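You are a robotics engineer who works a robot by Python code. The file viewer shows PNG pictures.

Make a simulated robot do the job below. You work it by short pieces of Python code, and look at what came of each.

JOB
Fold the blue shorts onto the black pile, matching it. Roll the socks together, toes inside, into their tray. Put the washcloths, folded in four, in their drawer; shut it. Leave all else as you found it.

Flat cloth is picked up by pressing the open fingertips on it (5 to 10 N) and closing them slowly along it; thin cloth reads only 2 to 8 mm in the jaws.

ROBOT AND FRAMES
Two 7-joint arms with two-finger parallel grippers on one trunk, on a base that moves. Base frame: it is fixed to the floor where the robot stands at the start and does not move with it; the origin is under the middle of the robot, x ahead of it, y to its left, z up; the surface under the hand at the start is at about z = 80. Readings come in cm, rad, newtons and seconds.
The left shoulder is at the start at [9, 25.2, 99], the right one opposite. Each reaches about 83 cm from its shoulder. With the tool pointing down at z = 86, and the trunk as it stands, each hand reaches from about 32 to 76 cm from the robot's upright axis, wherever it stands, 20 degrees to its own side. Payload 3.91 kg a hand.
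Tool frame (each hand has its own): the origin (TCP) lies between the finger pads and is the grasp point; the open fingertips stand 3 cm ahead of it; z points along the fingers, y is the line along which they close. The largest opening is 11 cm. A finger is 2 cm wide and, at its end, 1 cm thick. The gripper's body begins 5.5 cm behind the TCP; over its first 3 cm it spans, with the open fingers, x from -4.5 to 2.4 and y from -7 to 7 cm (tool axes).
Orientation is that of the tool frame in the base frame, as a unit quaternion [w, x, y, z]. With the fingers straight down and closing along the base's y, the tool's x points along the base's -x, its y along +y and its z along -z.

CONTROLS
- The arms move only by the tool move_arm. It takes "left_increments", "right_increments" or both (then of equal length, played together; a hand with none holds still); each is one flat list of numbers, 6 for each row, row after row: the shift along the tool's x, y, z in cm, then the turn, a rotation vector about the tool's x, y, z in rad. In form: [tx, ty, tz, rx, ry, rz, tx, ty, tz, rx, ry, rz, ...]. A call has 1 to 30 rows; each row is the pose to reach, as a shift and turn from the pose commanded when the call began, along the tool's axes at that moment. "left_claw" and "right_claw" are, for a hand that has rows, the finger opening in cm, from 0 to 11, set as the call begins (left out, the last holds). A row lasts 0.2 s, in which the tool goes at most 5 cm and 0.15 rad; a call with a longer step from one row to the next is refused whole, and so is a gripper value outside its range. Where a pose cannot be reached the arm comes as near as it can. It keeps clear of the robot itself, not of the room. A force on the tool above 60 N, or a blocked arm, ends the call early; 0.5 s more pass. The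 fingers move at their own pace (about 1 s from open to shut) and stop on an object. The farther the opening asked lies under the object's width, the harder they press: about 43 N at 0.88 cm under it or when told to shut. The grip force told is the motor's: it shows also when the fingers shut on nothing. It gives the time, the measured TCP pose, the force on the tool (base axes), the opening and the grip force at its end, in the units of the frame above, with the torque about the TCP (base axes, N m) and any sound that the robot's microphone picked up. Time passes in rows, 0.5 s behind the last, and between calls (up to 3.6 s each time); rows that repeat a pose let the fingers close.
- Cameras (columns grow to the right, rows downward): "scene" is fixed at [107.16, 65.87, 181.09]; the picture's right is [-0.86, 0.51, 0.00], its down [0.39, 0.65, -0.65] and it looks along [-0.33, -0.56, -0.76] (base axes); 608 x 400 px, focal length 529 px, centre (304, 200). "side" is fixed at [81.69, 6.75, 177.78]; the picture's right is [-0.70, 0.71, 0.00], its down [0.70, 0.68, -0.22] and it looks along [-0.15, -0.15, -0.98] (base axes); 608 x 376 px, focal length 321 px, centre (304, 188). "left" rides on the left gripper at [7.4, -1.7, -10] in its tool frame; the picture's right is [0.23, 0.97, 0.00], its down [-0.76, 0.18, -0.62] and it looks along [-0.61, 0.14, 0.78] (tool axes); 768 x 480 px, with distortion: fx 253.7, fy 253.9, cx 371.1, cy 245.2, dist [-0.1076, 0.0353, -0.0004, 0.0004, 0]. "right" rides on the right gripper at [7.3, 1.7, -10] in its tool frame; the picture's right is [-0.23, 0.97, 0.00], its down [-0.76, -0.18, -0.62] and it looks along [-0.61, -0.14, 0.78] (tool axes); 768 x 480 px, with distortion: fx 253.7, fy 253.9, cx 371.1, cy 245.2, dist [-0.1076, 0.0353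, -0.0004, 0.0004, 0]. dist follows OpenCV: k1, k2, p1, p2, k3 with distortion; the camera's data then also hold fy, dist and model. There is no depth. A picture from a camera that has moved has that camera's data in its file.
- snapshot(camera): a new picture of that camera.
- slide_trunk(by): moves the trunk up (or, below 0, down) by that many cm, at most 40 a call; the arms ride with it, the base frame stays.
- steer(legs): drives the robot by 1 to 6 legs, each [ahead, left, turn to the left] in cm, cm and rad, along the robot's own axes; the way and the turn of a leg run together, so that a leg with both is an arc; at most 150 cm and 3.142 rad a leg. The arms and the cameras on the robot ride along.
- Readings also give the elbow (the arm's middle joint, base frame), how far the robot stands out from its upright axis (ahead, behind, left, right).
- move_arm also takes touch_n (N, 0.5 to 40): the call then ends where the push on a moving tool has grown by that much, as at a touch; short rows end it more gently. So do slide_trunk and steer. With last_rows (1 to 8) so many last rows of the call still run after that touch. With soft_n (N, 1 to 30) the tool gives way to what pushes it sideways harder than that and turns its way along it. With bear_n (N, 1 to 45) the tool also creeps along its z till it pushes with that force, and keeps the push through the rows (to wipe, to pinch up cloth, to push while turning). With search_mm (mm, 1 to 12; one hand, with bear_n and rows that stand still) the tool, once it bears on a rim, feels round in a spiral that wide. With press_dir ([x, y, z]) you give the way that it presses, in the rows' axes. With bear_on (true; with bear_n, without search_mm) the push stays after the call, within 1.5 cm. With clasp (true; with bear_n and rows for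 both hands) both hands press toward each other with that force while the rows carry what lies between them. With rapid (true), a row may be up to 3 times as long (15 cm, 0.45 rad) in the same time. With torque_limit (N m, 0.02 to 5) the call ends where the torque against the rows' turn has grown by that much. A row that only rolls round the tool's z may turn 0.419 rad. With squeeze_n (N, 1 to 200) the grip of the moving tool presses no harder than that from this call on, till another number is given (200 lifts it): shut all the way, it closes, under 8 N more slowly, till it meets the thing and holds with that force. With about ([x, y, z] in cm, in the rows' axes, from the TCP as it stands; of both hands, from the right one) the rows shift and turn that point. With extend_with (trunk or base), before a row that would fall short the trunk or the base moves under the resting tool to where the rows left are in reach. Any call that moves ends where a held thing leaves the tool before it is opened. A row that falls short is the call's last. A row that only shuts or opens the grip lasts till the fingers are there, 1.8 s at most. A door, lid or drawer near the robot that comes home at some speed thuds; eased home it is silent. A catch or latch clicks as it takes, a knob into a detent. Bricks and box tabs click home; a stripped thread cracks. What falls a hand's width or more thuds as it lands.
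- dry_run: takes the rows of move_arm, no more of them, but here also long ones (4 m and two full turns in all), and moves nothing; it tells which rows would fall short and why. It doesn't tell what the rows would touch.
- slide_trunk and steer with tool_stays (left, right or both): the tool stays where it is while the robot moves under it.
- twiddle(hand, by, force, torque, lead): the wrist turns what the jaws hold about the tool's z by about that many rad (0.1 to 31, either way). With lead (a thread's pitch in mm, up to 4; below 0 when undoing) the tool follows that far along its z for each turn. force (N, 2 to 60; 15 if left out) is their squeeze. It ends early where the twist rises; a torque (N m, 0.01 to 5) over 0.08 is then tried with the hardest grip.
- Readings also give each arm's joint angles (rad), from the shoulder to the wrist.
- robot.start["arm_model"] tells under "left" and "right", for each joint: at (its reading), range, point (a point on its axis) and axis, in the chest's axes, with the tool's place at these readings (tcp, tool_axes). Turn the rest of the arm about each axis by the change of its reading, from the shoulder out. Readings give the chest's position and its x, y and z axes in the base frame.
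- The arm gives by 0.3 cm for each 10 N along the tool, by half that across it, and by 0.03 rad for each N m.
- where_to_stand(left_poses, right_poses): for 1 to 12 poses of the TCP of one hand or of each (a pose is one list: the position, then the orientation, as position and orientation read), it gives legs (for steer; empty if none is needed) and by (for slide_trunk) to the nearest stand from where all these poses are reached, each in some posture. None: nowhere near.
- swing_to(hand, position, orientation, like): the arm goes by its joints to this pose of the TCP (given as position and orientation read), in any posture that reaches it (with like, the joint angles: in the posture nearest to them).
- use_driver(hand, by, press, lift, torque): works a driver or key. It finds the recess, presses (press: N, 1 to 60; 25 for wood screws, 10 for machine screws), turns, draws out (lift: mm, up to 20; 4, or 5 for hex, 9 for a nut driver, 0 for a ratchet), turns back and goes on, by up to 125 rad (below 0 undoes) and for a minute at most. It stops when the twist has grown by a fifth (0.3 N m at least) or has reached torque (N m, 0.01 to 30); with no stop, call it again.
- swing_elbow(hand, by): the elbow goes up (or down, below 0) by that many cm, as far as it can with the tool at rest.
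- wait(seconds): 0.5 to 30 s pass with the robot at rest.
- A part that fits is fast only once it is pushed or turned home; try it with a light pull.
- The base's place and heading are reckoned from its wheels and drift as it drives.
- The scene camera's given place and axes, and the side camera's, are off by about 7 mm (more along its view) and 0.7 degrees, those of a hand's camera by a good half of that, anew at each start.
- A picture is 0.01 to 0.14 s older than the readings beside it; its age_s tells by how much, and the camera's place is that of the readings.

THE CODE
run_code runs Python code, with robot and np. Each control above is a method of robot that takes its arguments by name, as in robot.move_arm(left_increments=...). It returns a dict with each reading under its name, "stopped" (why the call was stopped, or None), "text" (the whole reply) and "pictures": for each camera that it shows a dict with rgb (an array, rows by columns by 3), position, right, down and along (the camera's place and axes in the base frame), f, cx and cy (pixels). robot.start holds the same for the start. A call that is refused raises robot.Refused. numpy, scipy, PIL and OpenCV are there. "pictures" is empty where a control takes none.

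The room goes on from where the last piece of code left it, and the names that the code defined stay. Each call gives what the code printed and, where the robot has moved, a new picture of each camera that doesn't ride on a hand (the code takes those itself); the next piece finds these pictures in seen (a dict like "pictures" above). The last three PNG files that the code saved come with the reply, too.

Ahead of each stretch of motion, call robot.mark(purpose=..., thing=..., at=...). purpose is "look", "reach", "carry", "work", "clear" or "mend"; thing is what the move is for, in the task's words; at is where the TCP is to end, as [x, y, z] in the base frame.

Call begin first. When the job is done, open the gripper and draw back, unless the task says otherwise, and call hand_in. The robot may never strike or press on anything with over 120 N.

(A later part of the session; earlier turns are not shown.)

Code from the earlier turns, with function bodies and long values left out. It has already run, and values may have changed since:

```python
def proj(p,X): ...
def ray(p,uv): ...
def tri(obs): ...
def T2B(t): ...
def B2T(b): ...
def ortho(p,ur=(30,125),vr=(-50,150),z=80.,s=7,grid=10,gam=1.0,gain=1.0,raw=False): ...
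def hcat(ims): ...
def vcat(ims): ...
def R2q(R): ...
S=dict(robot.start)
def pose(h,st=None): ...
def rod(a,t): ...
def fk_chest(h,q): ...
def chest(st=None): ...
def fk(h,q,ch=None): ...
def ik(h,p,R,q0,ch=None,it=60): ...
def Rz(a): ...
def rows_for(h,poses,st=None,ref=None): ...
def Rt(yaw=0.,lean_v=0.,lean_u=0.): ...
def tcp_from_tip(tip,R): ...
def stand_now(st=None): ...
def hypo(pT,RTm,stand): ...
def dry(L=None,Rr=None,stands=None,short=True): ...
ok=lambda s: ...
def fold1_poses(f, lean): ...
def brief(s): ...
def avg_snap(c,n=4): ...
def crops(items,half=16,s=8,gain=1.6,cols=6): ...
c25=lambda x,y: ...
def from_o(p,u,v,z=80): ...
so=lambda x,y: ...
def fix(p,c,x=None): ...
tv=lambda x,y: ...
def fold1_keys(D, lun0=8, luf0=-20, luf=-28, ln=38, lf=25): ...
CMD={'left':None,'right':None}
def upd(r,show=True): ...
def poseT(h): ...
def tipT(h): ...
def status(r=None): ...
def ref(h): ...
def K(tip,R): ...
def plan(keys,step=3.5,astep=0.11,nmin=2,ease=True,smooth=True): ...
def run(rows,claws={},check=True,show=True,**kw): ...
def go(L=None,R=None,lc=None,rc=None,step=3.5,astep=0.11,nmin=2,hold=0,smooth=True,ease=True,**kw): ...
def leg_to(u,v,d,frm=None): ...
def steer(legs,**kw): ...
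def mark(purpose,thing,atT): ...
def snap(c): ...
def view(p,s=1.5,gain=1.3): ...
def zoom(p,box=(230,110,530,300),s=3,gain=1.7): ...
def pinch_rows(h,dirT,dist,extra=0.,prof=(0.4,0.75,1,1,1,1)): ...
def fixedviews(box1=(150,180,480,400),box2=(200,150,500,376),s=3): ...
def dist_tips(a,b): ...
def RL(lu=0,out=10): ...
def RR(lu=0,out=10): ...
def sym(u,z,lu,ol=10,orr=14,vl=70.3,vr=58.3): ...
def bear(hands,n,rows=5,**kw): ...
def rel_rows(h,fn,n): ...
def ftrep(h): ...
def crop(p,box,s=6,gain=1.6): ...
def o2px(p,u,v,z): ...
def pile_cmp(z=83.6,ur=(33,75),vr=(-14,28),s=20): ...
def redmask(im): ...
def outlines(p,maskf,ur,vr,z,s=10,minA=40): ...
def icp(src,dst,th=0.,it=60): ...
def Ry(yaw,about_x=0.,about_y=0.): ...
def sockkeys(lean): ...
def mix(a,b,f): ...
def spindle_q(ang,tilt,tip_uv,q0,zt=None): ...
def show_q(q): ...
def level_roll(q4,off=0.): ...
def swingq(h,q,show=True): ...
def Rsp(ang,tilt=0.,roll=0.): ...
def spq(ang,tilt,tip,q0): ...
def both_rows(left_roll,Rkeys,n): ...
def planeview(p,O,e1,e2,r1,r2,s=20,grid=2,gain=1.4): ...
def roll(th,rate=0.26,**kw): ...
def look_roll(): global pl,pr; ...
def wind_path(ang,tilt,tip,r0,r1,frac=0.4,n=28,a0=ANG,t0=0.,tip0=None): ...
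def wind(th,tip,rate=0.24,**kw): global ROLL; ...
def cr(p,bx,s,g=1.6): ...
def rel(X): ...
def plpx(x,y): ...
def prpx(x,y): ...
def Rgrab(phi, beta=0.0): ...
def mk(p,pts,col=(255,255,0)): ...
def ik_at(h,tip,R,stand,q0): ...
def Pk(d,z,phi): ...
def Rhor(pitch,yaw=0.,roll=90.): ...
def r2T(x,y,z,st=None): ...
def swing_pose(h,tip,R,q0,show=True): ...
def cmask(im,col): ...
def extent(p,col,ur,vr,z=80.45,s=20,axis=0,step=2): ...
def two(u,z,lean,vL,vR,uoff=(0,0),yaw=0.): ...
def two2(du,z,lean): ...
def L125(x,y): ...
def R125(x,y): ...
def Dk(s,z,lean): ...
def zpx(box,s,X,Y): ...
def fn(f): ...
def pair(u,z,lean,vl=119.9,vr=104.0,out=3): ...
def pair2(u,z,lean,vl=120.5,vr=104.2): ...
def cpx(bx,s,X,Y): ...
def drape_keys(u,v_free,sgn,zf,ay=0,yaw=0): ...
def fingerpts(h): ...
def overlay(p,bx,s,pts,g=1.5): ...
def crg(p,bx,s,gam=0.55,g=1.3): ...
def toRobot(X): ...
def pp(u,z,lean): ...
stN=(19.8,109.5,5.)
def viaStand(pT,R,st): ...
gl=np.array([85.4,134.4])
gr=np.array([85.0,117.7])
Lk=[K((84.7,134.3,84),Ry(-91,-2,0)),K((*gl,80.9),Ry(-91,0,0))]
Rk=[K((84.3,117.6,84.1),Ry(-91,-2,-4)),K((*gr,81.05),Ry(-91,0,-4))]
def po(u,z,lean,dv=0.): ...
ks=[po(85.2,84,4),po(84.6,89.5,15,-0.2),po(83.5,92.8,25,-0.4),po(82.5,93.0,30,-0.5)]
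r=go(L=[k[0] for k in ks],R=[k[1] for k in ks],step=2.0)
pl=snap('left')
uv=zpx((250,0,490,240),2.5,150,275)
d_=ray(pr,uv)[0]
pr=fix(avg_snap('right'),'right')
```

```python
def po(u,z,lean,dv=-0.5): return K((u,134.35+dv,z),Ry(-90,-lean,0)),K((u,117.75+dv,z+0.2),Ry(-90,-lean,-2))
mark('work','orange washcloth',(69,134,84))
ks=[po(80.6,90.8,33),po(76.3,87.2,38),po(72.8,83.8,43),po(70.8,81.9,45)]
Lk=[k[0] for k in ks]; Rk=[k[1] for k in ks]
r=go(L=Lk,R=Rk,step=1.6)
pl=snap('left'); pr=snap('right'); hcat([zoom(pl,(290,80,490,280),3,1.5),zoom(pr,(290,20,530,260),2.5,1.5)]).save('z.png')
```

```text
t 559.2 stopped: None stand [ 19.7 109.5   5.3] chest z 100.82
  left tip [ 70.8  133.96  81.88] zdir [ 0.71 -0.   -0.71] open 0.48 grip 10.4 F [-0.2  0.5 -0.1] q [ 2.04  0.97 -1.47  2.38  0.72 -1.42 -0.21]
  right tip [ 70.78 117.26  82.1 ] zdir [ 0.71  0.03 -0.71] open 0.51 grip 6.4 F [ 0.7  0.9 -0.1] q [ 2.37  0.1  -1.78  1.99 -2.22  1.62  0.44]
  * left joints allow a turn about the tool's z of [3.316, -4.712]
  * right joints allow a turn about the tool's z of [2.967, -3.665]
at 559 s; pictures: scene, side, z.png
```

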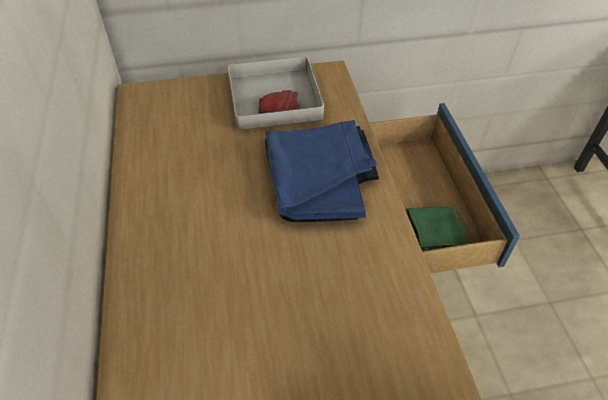

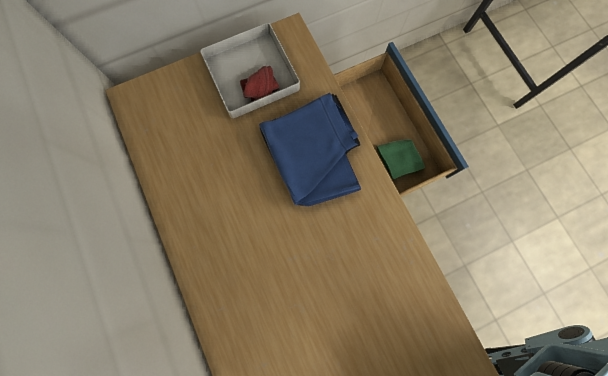

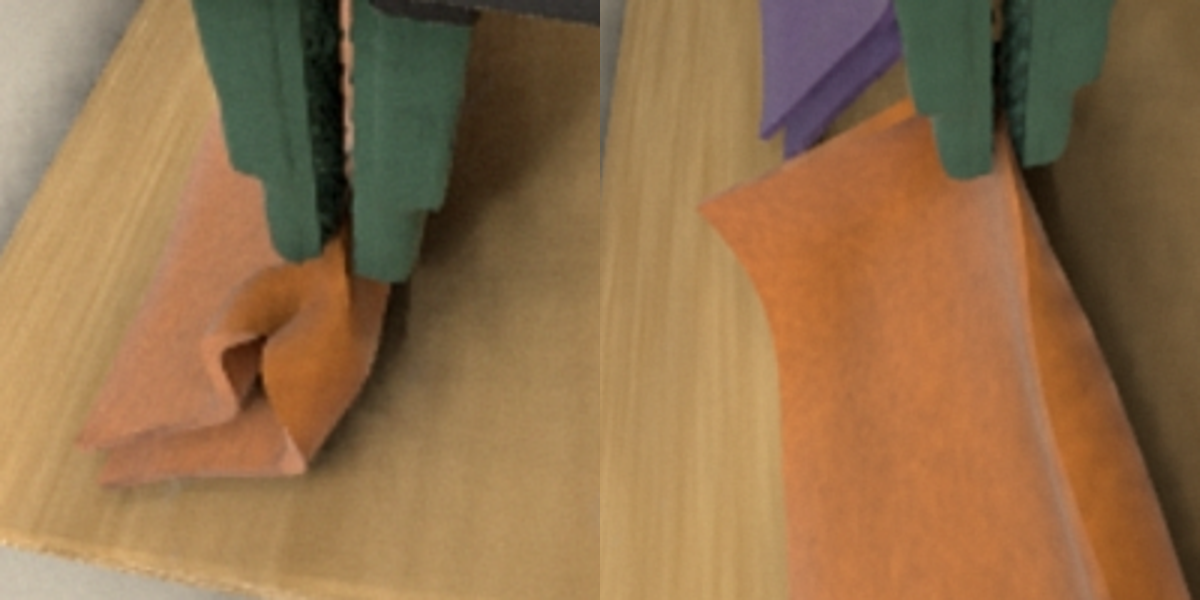

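```python
mark('clear','orange washcloth',(70,134,90))
k=po(70.7,82.3,45)
r=go(L=[k[0]],R=[k[1]],lc=2.4,rc=2.4,nmin=4,squeeze_n=200,show=False)
k=po(68.8,84.8,41)
print(brief(dry([k[0]],[k[1]])))
r=go(L=[k[0]],R=[k[1]],nmin=3,show=False)
mark('reach','orange and purple washcloths',(76,126,92))
Lk=[K((70,133,89),Ry(-78,-25,0)),K((74,130,91.5),Ry(-40,-8,4)),K((76.5,126,89),Ry(0,0,0))]
Rk=[K((70,114,89),Ry(-78,-25,0)),K((74,106,91.5),Ry(-40,-8,4)),K((77.5,99.3,89),Ry(0,0,0))]
print(brief(dry(Lk,Rk)))
r=go(L=Lk,R=Rk,lc=8.5,rc=8.5,step=2.5,astep=0.14)
pl=fix(avg_snap('left'),'left'); pr=fix(avg_snap('right'),'right')
vcat([ortho(pl,(66,88),(108,144),80.7,26,2,gain=1.4),ortho(pr,(66,88),(82,118),80.9,26,2,gain=1.7)]).save('o.png')
print(extent(pl,'orange',(68,86),(110,142),80.7,axis=1)); print(extent(pr,'purple',(68,86),(82,114),80.9,axis=1))
```

```text
ok
ok
t 564.9 stopped: None stand [ 19.7 109.5   5.3] chest z 100.95
  left tip [ 76.52 126.    88.99] zdir [-0.    0.01 -1.  ] open 8.48 grip 0.1 F [-0.3  0.3  0. ] q [ 2.33  0.39 -1.44  1.4   1.67 -1.78  0.93]
  right tip [77.43 99.32 88.97] zdir [-0.  0. -1.] open 8.47 grip 0.1 F [0.7 0.5 0.2] q [ 2.35  0.53 -1.47  1.53 -1.44  1.76 -2.03]
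  * left joints allow a turn about the tool's z of [3.84, -2.094]
  * right joints allow a turn about the tool's z of [5.061, -0.873]
[[ 71.   114.   138.2  126.1   24.2 ]
 [ 73.   114.1  137.85 125.98  23.75]
 [ 75.   113.65 137.7  125.68  24.05]
 [ 77.   113.1  137.9  125.5   24.8 ]
 [ 79.   112.85 137.95 125.4   25.1 ]
 [ 81.   112.65 137.75 125.2   25.1 ]]
[[ 71.    85.7  105.9   95.8   20.2 ]
 [ 73.    85.6  110.9   98.25  25.3 ]
 [ 75.    85.65 110.9   98.28  25.25]
 [ 77.    85.8  110.95  98.38  25.15]
 [ 79.    85.85 111.05  98.45  25.2 ]
 [ 81.    85.85 111.2   98.52  25.35]
 [ 83.    94.05 110.5  102.28  16.45]]
at 565 s; pictures: scene, side, o.png
```

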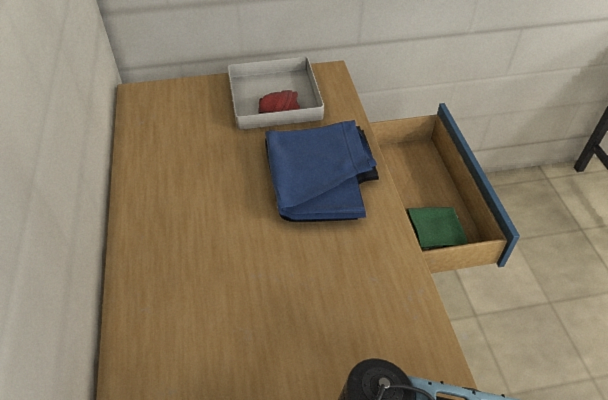

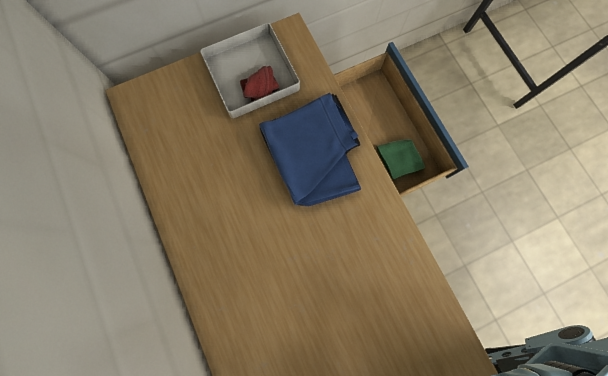

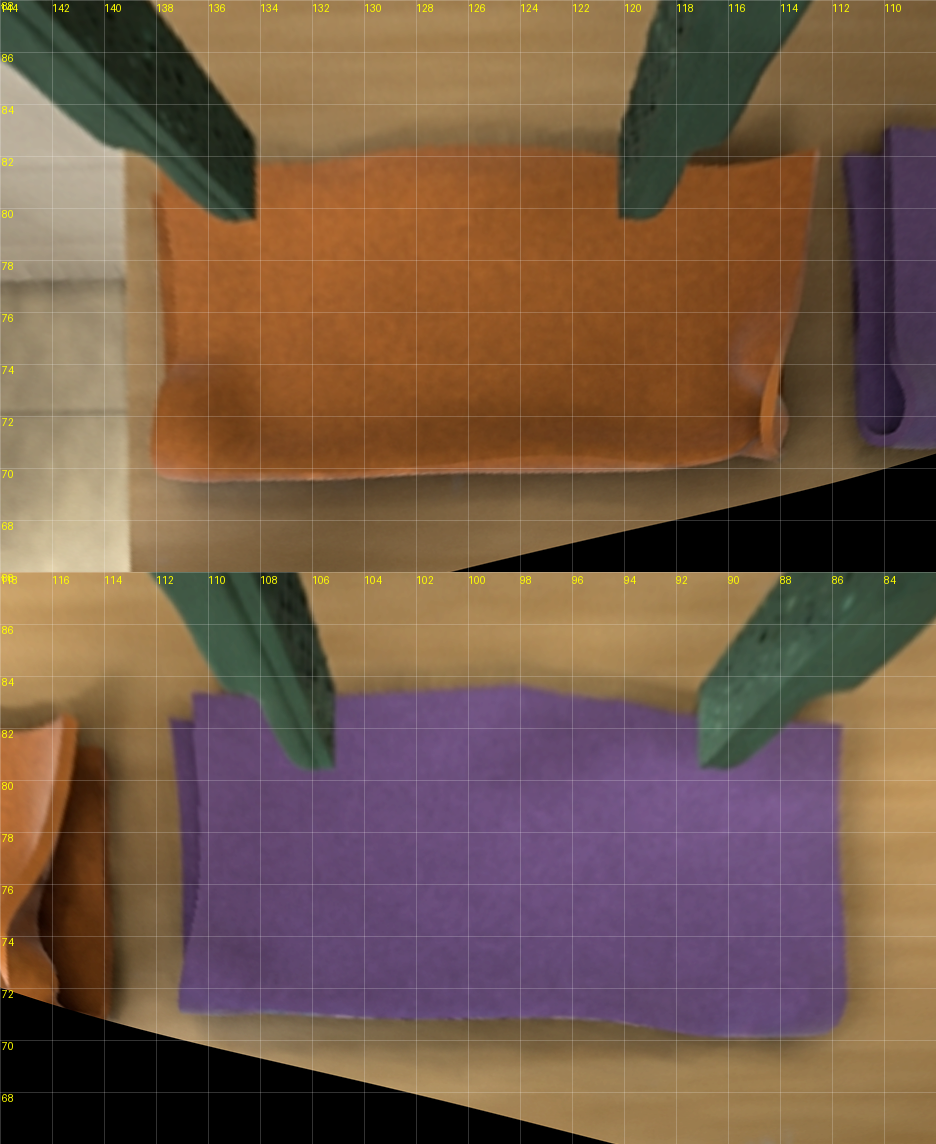

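```python
def zoomT(p,XT,w,h,s,g=1.6):
    uv=proj(p,T2B(np.array(XT,float))); x0=int(np.clip(uv[0]-w/2,0,768-w)); y0=int(np.clip(uv[1]-h/2,0,480-h)); bx=(x0,y0,x0+w,y0+h); return zoom(p,bx,s,g),bx
pl=fix(avg_snap('left',8),'left'); pr=fix(avg_snap('right',8),'right')
za,bxa=zoomT(pl,(75,115,81),130,170,6); zb,bxb=zoomT(pr,(75,115,81),130,170,6,1.9); za.save('a.png'); zb.save('b.png'); print(bxa,bxb)
zoomT(pl,(73,136,81),130,170,6)[0].save('c.png')
```

```text
(170, 22, 300, 192) (513, 0, 643, 170)
at 565 s; pictures: a.png, b.png, c.png
```

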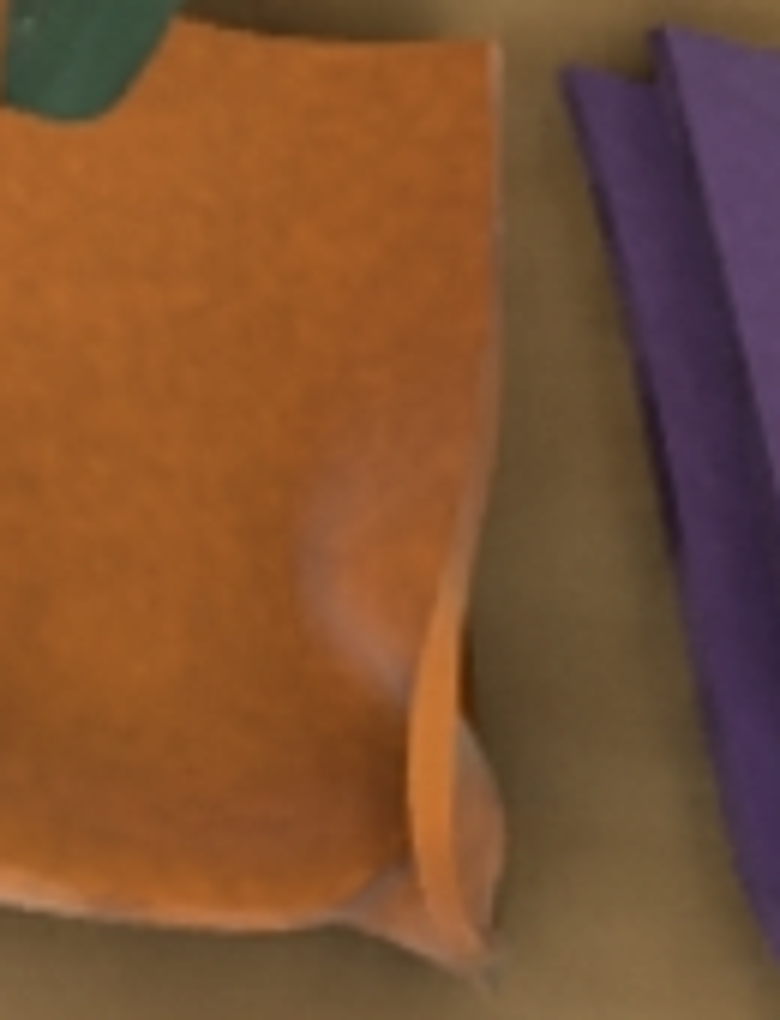

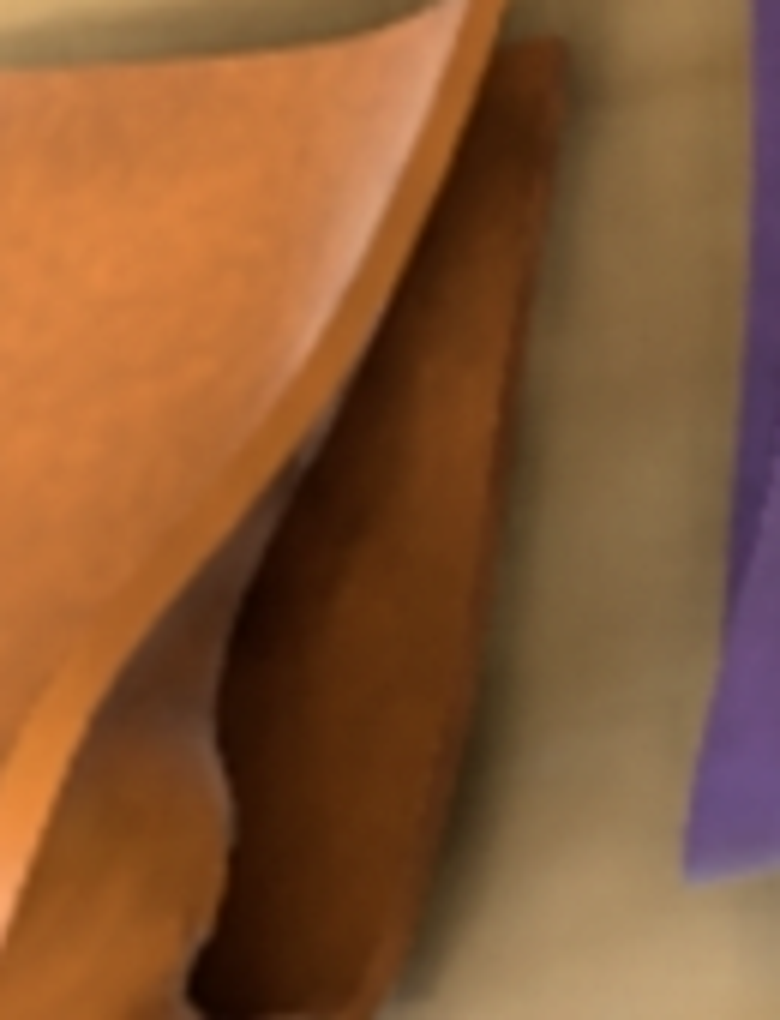

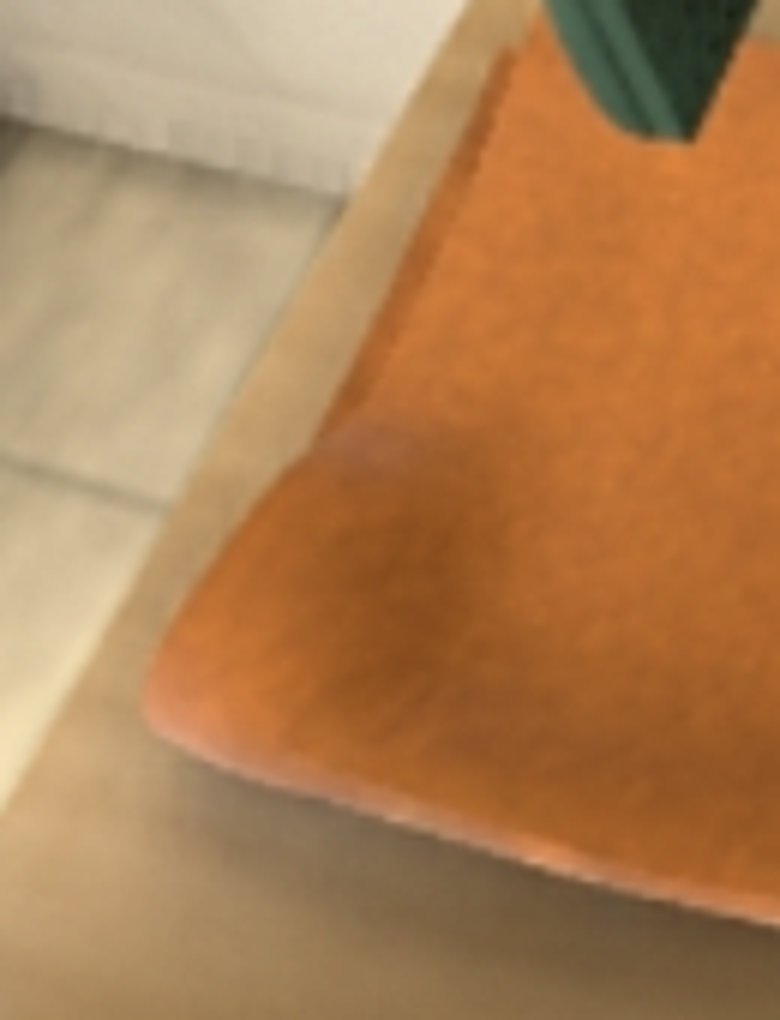

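```python
for a_ in [(475,500),(440,640),(432,780),(455,900)]:
    best=None
    for b_ in [(400,230),(330,370),(280,440),(220,520),(160,600),(110,660),(70,710),(30,780),(5,860)]:
        X,res=tri([(pl,zpx(bxa,6,*a_)),(pr,zpx(bxb,6,*b_))]); e_=sum(np.abs(q).sum() for q in res)
        if best is None or e_<best[0]: best=(e_,b_,B2T(X).round(2))
    print(a_,best)
```

```text
(475, 500) (np.float64(1.5), (160, 600), array([ 74.48, 115.19,  83.79]))
(440, 640) (np.float64(5.8), (30, 780), array([ 73.14, 115.69,  83.78]))
(432, 780) (np.float64(28.2), (5, 860), array([ 72.24, 115.77,  83.56]))
(455, 900) (np.float64(61.39999999999999), (5, 860), array([ 71.73, 115.65,  83.71]))
at 565 s; pictures: none, as the robot has not moved
```

```python
Rs=Ry(0,6,0); yv=Rs[:,1]
pin=np.array([72.6,123.3,80.75]); c0=pin-yv*2.75
mark('work','orange washcloth',(72.6,118.6,84))
r=go(L=[K((73.5,122,86),Ry(0,4,0)),K(c0+[0,0.2,2.5],Rs),K(c0,Rs)],lc=4.5,step=1.8,show=False)
r=bear(['left'],3,4); ftrep('left')
pr1=snap('right'); pl1=snap('left')
r=robot.move_arm(left_increments=pinch_rows('left',-yv,2.0,prof=(0.5,1,1,1,1)),left_claw=8.5,bear_n=3); CMD['left']=None; upd(r)
pr2=snap('right'); pl2=snap('left')
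hcat([zoomT(pl1,(74,118,81),220,200,2.6)[0],zoomT(pl2,(74,116,81),220,200,2.6)[0]]).save('a.png')
hcat([zoom(pr1,(513,0,713,170),3,1.9),zoom(pr2,(513,0,713,170),3,1.9)]).save('b.png')
```

```text
t 567.9 stopped: None stand [ 19.8 109.5   5.3] chest z 101.2
  left tip [ 72.66 120.63  80.96] zdir [-0.   -0.1  -0.99] open 4.49 grip 0.1 F [-0.1 -0.   2. ] q [ 2.17  0.41 -1.46  1.61  1.6  -1.58  1.11]
  right tip [77.43 99.34 89.02] zdir [-0.  0. -1.] open 8.47 grip 0.0 F [0.5 0.5 0.1] q [ 2.35  0.53 -1.47  1.53 -1.44  1.75 -2.03]
  * left_mean force [-0.18, 0.02, 1.48]
  * right_mean force [0.58, 0.36, 0.2]
  * left joints allow a turn about the tool's z of [4.014, -1.92]
left tool F [ 0.1 -0.2 -2. ] tool M [ 0.011 -0.059 -0.014] y of contact (cm) -0.2
t 569.1 stopped: None stand [ 19.7 109.5   5.3] chest z 101.21
  left tip [ 72.63 118.62  81.08] zdir [-0.  -0.1 -1. ] open 8.48 grip 0.1 F [-0.8  1.2  2.6] q [ 2.17  0.36 -1.46  1.59  1.6  -1.59  1.14]
  right tip [77.42 99.35 89.02] zdir [-0.  0. -1.] open 8.47 grip 0.1 F [0.3 0.5 0.3] q [ 2.35  0.53 -1.47  1.53 -1.44  1.75 -2.03]
  * left_mean force [-0.05, 1.31, 2.32]
  * right_mean force [0.6, 0.34, 0.17]
  * left joints allow a turn about the tool's z of [4.014, -1.92]
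at 569 s; pictures: scene, side, a.png, b.png
```

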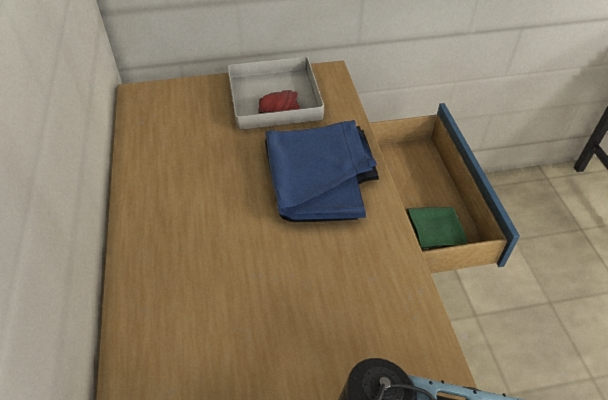

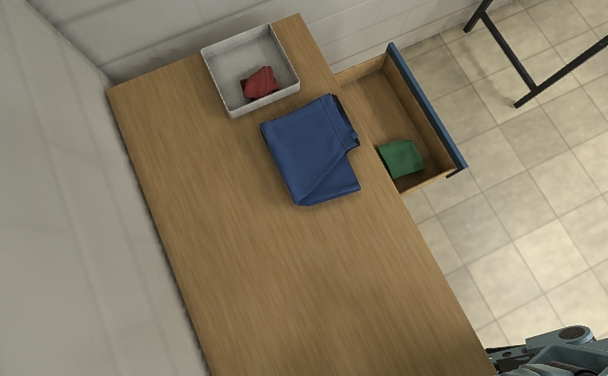

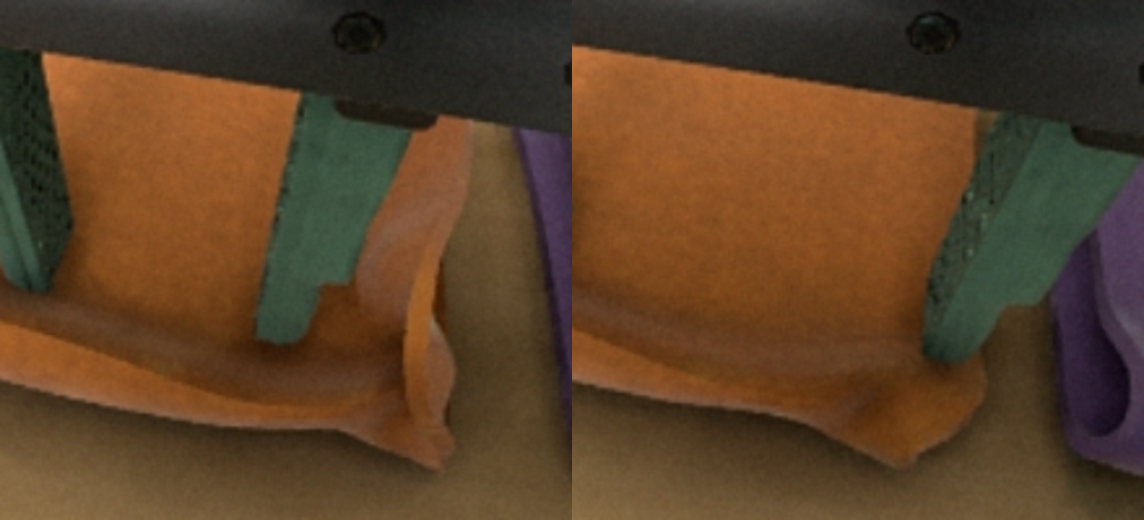

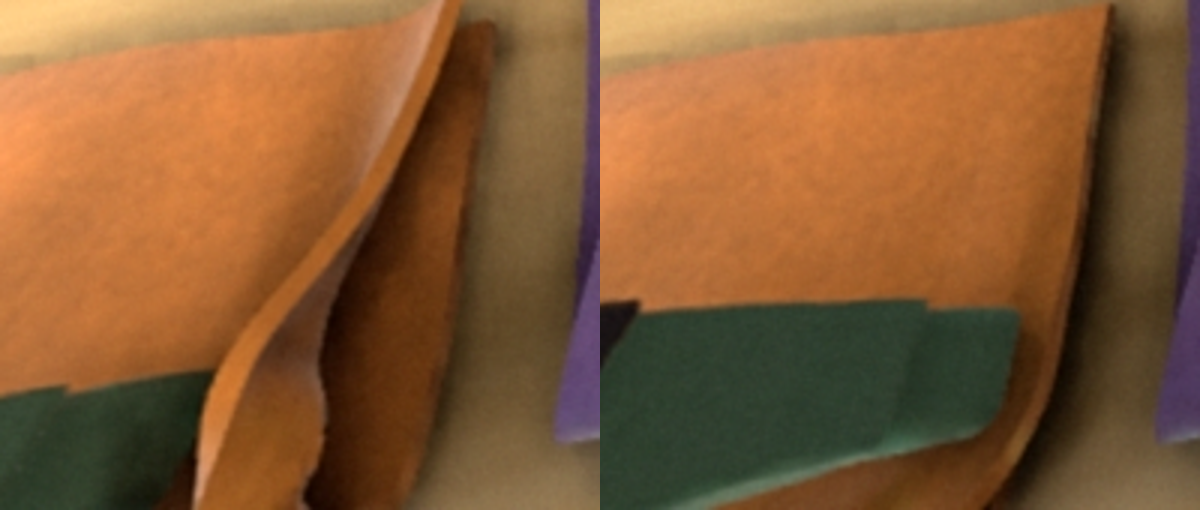

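```python
mark('reach','orange and purple washcloths',(76,125.7,88))
r=go(L=[K((72.7,118.7,83.8),Ry(0,5,0)),K((74.3,122,85.5),Ry(0,2,0)),K((76.0,125.7,85.3),Ry(0,0,0))],R=[K((77.3,99.1,88),Ry(0,0,0)),K((77.1,98.8,86.7),Ry(0,0,0)),K((76.9,98.45,85.5),Ry(0,0,0))],step=1.8)
pl=fix(avg_snap('left'),'left'); pr=fix(avg_snap('right'),'right')
vcat([ortho(pl,(66,88),(108,144),80.7,26,2,gain=1.4),ortho(pr,(66,88),(82,118),80.9,26,2,gain=1.7)]).save('o.png')
print(extent(pl,'orange',(68,86),(110,142),80.7,axis=1)); print(extent(pl,'orange',(66,86),(120,132),80.9,axis=0)); print(extent(pr,'purple',(68,86),(82,114),80.9,axis=1)); print(extent(pr,'purple',(66,86),(94,104),81.1,axis=0))
```

```text
t 571.2 stopped: None stand [ 19.7 109.5   5.3] chest z 101.2
  left tip [ 76.   125.75  85.16] zdir [-0.   -0.01 -1.  ] open 8.48 grip 0.0 F [-0.4  0.2  0.1] q [ 2.24  0.42 -1.43  1.46  1.61 -1.73  0.96]
  right tip [76.87 98.43 85.42] zdir [-0.  0. -1.] open 8.47 grip 0.0 F [1.  0.5 0. ] q [ 2.29  0.58 -1.49  1.6  -1.48  1.7  -2.01]
  * left joints allow a turn about the tool's z of [3.84, -2.094]
  * right joints allow a turn about the tool's z of [5.061, -0.873]
[[ 71.   112.6  138.45 125.52  25.85]
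 [ 73.   112.85 138.15 125.5   25.3 ]
 [ 75.   112.95 137.6  125.28  24.65]
 [ 77.   113.   137.8  125.4   24.8 ]
 [ 79.   113.   137.95 125.48  24.95]
 [ 81.   113.   133.   123.    20.  ]]
[[121.    69.8   81.9   75.85  12.1 ]
 [123.    69.85  82.    75.92  12.15]
 [125.    69.85  82.1   75.97  12.25]
 [127.    69.8   82.1   75.95  12.3 ]
 [129.    69.7   82.05  75.88  12.35]
 [131.    69.6   81.65  75.62  12.05]]
[[ 71.    85.6  106.    95.8   20.4 ]
 [ 73.    85.55 111.15  98.35  25.6 ]
 [ 75.    85.65 110.85  98.25  25.2 ]
 [ 77.    85.85 110.9   98.38  25.05]
 [ 79.    85.85 111.    98.42  25.15]
 [ 81.    85.85 111.15  98.5   25.3 ]
 [ 83.    94.   110.6  102.3   16.6 ]]
[[ 95.    70.8   82.9   76.85  12.1 ]
 [ 97.    70.9   83.2   77.05  12.3 ]
 [ 99.    70.9   83.35  77.12  12.45]
 [101.    70.85  83.2   77.03  12.35]
 [103.    70.85  83.15  77.    12.3 ]]
at 571 s; pictures: scene, side, o.png
```

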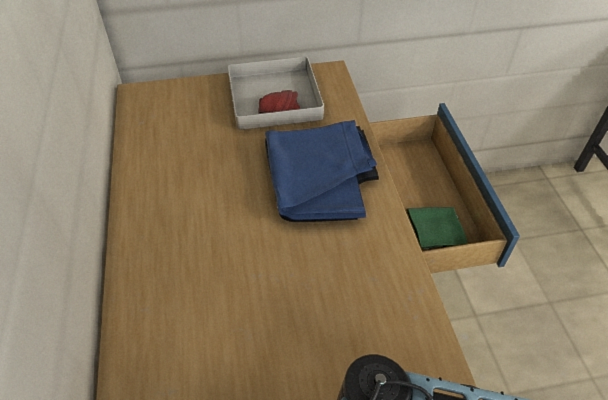

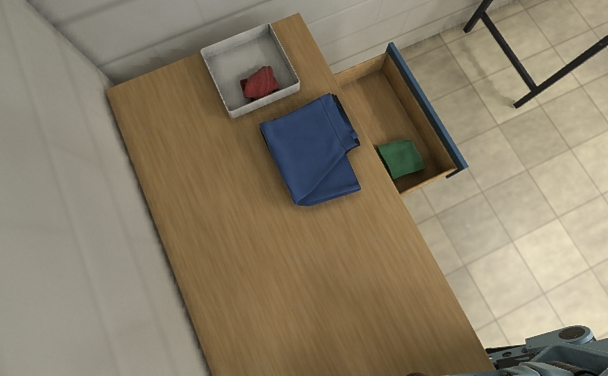

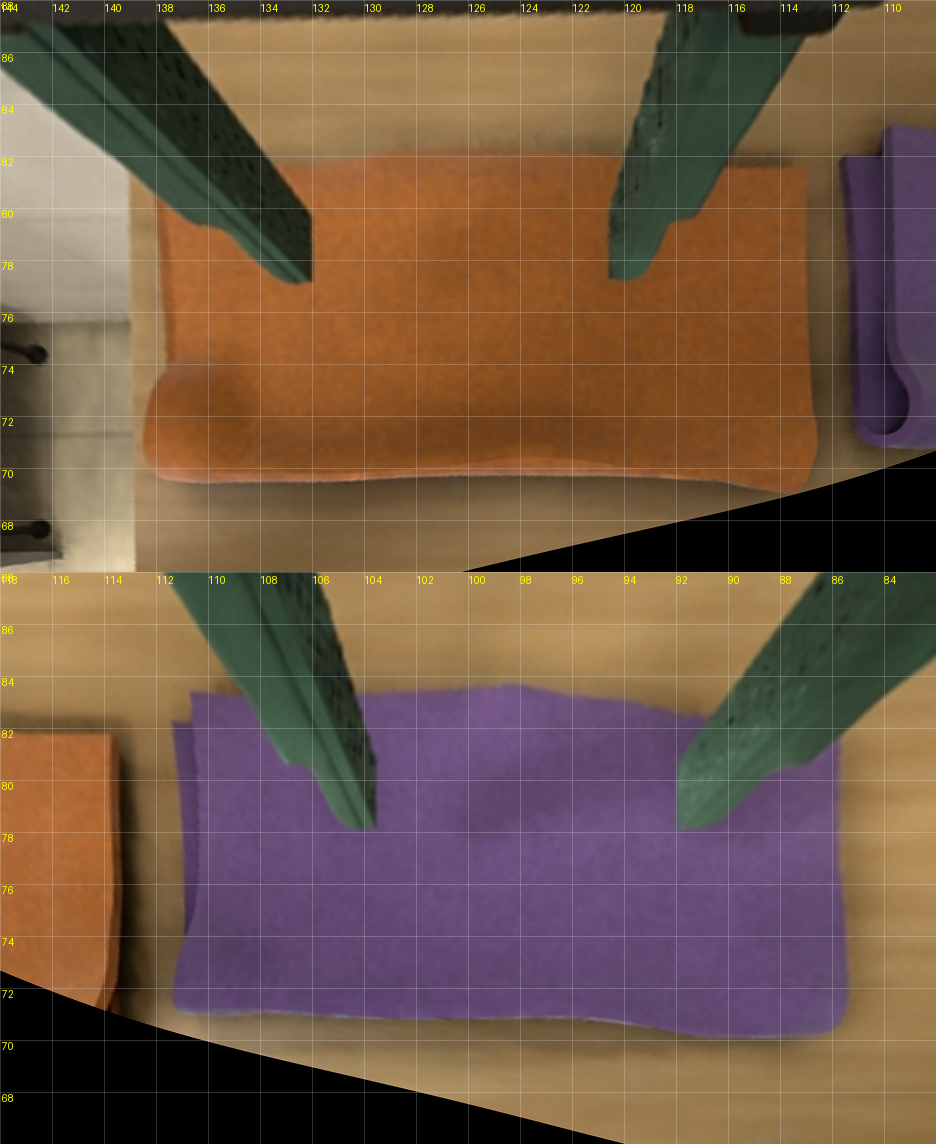

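```python
gl=np.array([75.95,125.42]); gr=np.array([77.0,98.4])
mark('work','orange and purple washcloths',(*gl,83.6))
r=go(L=[K((*gl,83),Ry(0.5)),K((*gl,81.05),Ry(0.5))],R=[K((*gr,83.2),Ry(-1.5)),K((*gr,81.3),Ry(-1.5))],step=1.6,show=False)
r=bear(['left','right'],10,7); ftrep('left'); ftrep('right')
r=robot.move_arm(left_increments=[0.]*30,right_increments=[0.]*30,left_claw=5.5,right_claw=5.5,bear_n=10,squeeze_n=25); upd(r,False)
r=robot.move_arm(left_increments=[0.]*48,right_increments=[0.]*48,left_claw=0.,right_claw=0.,bear_n=10,squeeze_n=16); CMD['left']=CMD['right']=None; upd(r)
pl=snap('left'); pr=snap('right'); hcat([zoom(pl,(170,10,590,320),1.5,1.4),zoom(pr,(170,10,590,320),1.5,1.8)]).save('z.png')
```

```text
t 574.2 stopped: None stand [ 19.8 109.5   5.3] chest z 101.01
  left tip [ 75.97 125.41  80.52] zdir [ 0.01 -0.01 -1.  ] open 8.48 grip 0.0 F [0.8 1.4 9.8] q [ 2.19  0.42 -1.48  1.49  1.56 -1.65  0.98]
  right tip [76.95 98.44 80.71] zdir [ 0.  0. -1.] open 8.47 grip 0.4 F [ 1.2 -0.7  9.5] q [ 2.22  0.59 -1.52  1.62 -1.55  1.63 -1.99]
  * left_mean force [0.82, 0.91, 7.19]
  * right_mean force [0.92, -0.76, 6.94]
  * left joints allow a turn about the tool's z of [3.84, -1.92]
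  * right joints allow a turn about the tool's z of [4.887, -0.873]
left tool F [-0.8  1.3 -9.8] tool M [-0.036 -0.072 -0.009] y of contact (cm) -0.02
right tool F [-1.3 -0.6 -9.5] tool M [0.07  0.069 0.01 ] y of contact (cm) -0.54
t 582.2 stopped: None stand [ 19.8 109.5   5.3] chest z 101.02
  left tip [ 75.91 125.45  80.51] zdir [ 0.   -0.01 -1.  ] open 1.43 grip 13.1 F [-1.7  1.5 11. ] q [ 2.18  0.42 -1.47  1.49  1.55 -1.66  0.98]
  right tip [76.94 98.55 80.73] zdir [ 0.01  0.01 -1.  ] open 1.36 grip 13.3 F [0.7 2.9 9.5] q [ 2.21  0.59 -1.51  1.63 -1.56  1.63 -1.99]
  * left_mean force [-0.22, 2.34, 9.96]
  * right_mean force [1.28, 1.24, 10.08]
  * left joints allow a turn about the tool's z of [3.84, -1.92]
  * right joints allow a turn about the tool's z of [4.887, -0.873]
at 582 s; pictures: scene, side, z.png
```

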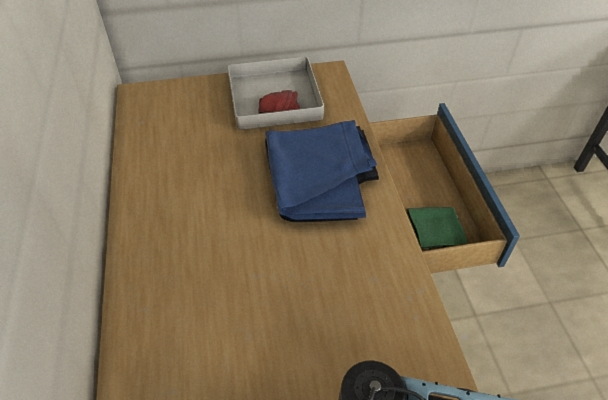

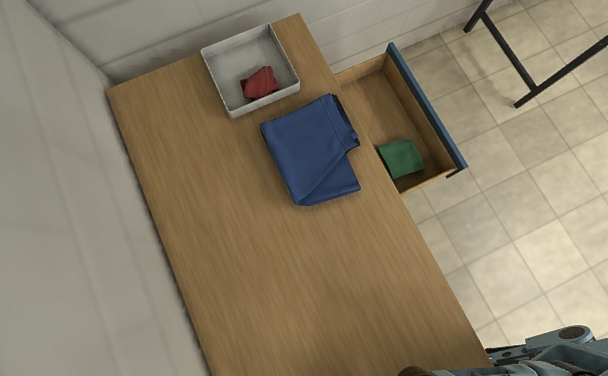

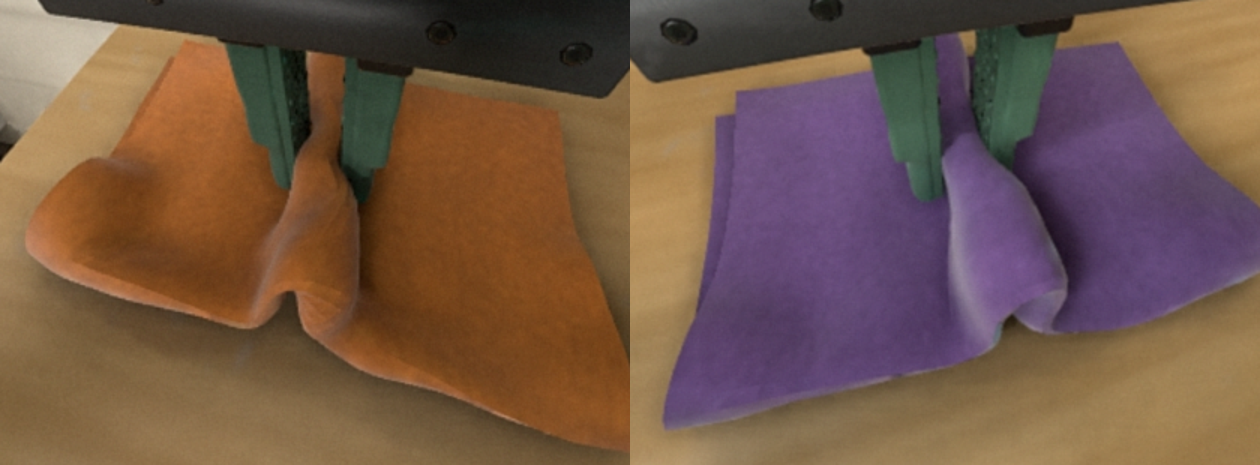

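```python
mark('carry','orange and purple washcloths',r2T(52,8,97))
d0=stand_now()[2]
Lk=[K((75.9,125.4,86),Ry(0.5)),K((75,124.8,92.5),Ry(2)),K(r2T(52,8,94),Ry(d0))]
Rk=[K((76.9,98.4,86.2),Ry(-1.5)),K((76.3,97.5,92.7),Ry(1)),K(r2T(52,-22,94),Ry(d0))]
r=go(L=Lk,R=Rk,step=2.0)
pl=snap('left'); pr=snap('right'); hcat([zoom(pl,(230,20,530,300),2,1.4),zoom(pr,(230,20,530,300),2,1.8)]).save('z.png')
print(S['stands out'],[ (k,toRobot(S[k])) for k in S if 'elbow' in k])
def drape2(u,ve,sgn,zf=65.,st=10.):
    return [K((u,ve-sgn*a_,zf+z_),Ry(0,sgn*l_,0)) for a_,z_,l_ in [(st+0.3,16,12),(st+0.4,12,22),(st,9.3,29),(6.8,7.7,32),(4.8,6.3,34),(2,3.9,37),(0,2.4,40),(-2.8,4.3,40),(-5.2,7.5,35),(-4.8,15,20)]]
for v0 in (4,8,12):
    st=(-25,v0,0)
    Lk=drape2(25.3,5.5,1); Rk=[K((27,v0-26,94),Ry(0))]*len(Lk)
    print(v0,'L',brief(dry(Lk,Rk,stands=st)))
    Rk=drape2(25.3,-7.3,1,st=7.3); Lk=[K((27,v0+28,94),Ry(0))]*len(Rk)
    print(v0,'R',brief(dry(Lk,Rk,stands=st)))
```

```text
t 585.4 stopped: None stand [ 19.8 109.5   5.3] chest z 100.94
  left tip [ 70.89 122.2   93.48] zdir [-0.  0. -1.] open 1.24 grip 14.4 F [-0.2  0.3 -0.3] q [ 2.48  0.39 -1.49  1.57  1.84 -1.76  1.22]
  right tip [73.67 92.34 93.52] zdir [-0.01 -0.01 -1.  ] open 1.28 grip 13.0 F [ 0.6  0.3 -0.3] q [ 2.51  0.74 -1.53  1.7  -1.3   1.8  -2.14]
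  * left joints allow a turn about the tool's z of [4.189, -1.92]
  * right joints allow a turn about the tool's z of [5.236, -0.873]
[58.0, 32.0, 42.0, 52.0] [('left_elbow', array([ 39.1,  35. , 109. ])), ('right_elbow', array([ 33.6, -45.4, 108.2]))]
4 L ok
4 R ok
8 L ok
8 R ok
12 L ok
12 R ok
at 586 s; pictures: scene, side, z.png
```

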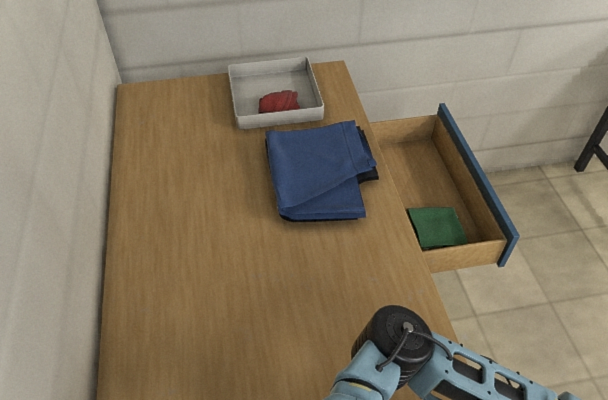

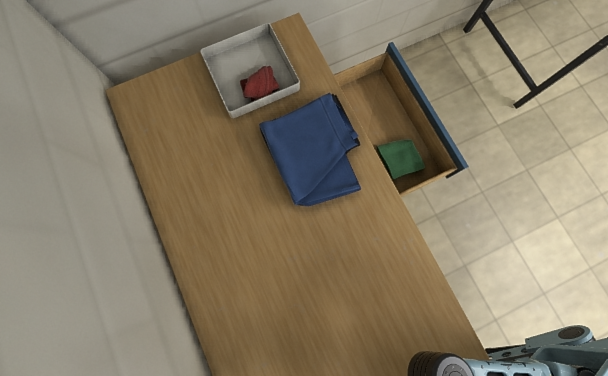

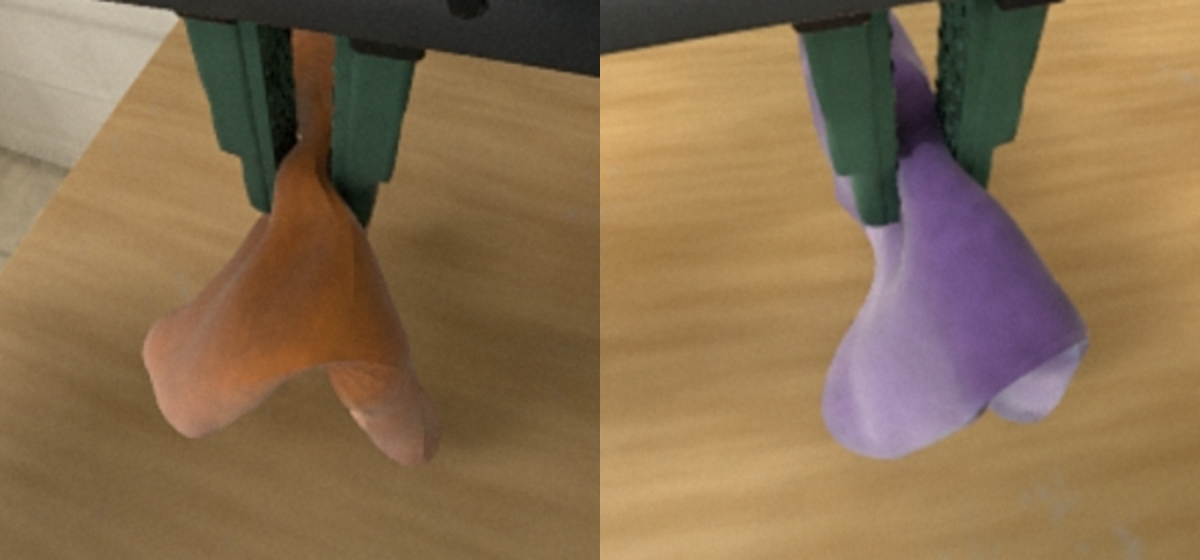

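```python
mark('carry','orange washcloth',(25.3,-7,85))
r=steer([leg_to(-22,58,1.5),leg_to(-25,10,0,frm=(-22,58,1.5))])
Lk=[K((26,5,91),Ry(0,6,0)),K((25.3,-6.5,80.5),Ry(0,22,0))]
Rk=[K((31,-19,95),Ry(0,0,0)),K((34,-24,97),Ry(0,0,0))]
print(brief(dry(Lk,Rk)))
r=go(L=Lk,R=Rk,step=2.2)
print(S['stands out'])
ps=fix(avg_snap('scene',4),'scene'); pd=fix(avg_snap('side',4),'side'); pl=fix(avg_snap('left'),'left')
pts=fingerpts('left')
hcat([overlay(ps,(370,90,490,210),5,pts),overlay(pd,(335,55,445,165),5.45,pts)]).save('a.png'); view(pl,1.3,1.8).save('l.png'); ortho(pl,(8,42),(-24,30),65.2,18,2,gain=2.0).save('o.png')
```

```text
t 595.3 stopped: None stand [-24.9  10.6  -0.1] chest z 100.92
  left tip [27.61 18.6  93.47] zdir [-0.  0. -1.] open 1.24 grip 13.8 F [-0.4 -0.  -0.1] q [ 2.48  0.39 -1.49  1.57  1.84 -1.76  1.22]
  right tip [ 27.64 -11.35  93.42] zdir [-0.01 -0.01 -1.  ] open 1.28 grip 13.1 F [ 0.7  0.2 -0.8] q [ 2.51  0.74 -1.53  1.7  -1.3   1.79 -2.14]
ok
t 599.1 stopped: None stand [-24.9  10.7  -0.1] chest z 101.0
  left tip [25.25 -6.49 80.5 ] zdir [-0.   -0.37 -0.93] open 1.17 grip 14.7 F [-0.3  0.3 -0.3] q [ 2.18 -0.04 -1.52  1.35  1.62 -1.24  1.39]
  right tip [ 33.93 -24.01  97.02] zdir [ 0. -0. -1.] open 1.28 grip 13.3 F [ 0.1  0.  -0.5] q [ 2.53  0.8  -1.52  1.31 -1.42  1.91 -2.6 ]
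  * left joints allow a turn about the tool's z of [4.363, -1.571]
  * right joints allow a turn about the tool's z of [5.585, -0.349]
[64.0, 32.0, 31.0, 54.0]
at 600 s; pictures: scene, side, a.png, l.png, o.png
```

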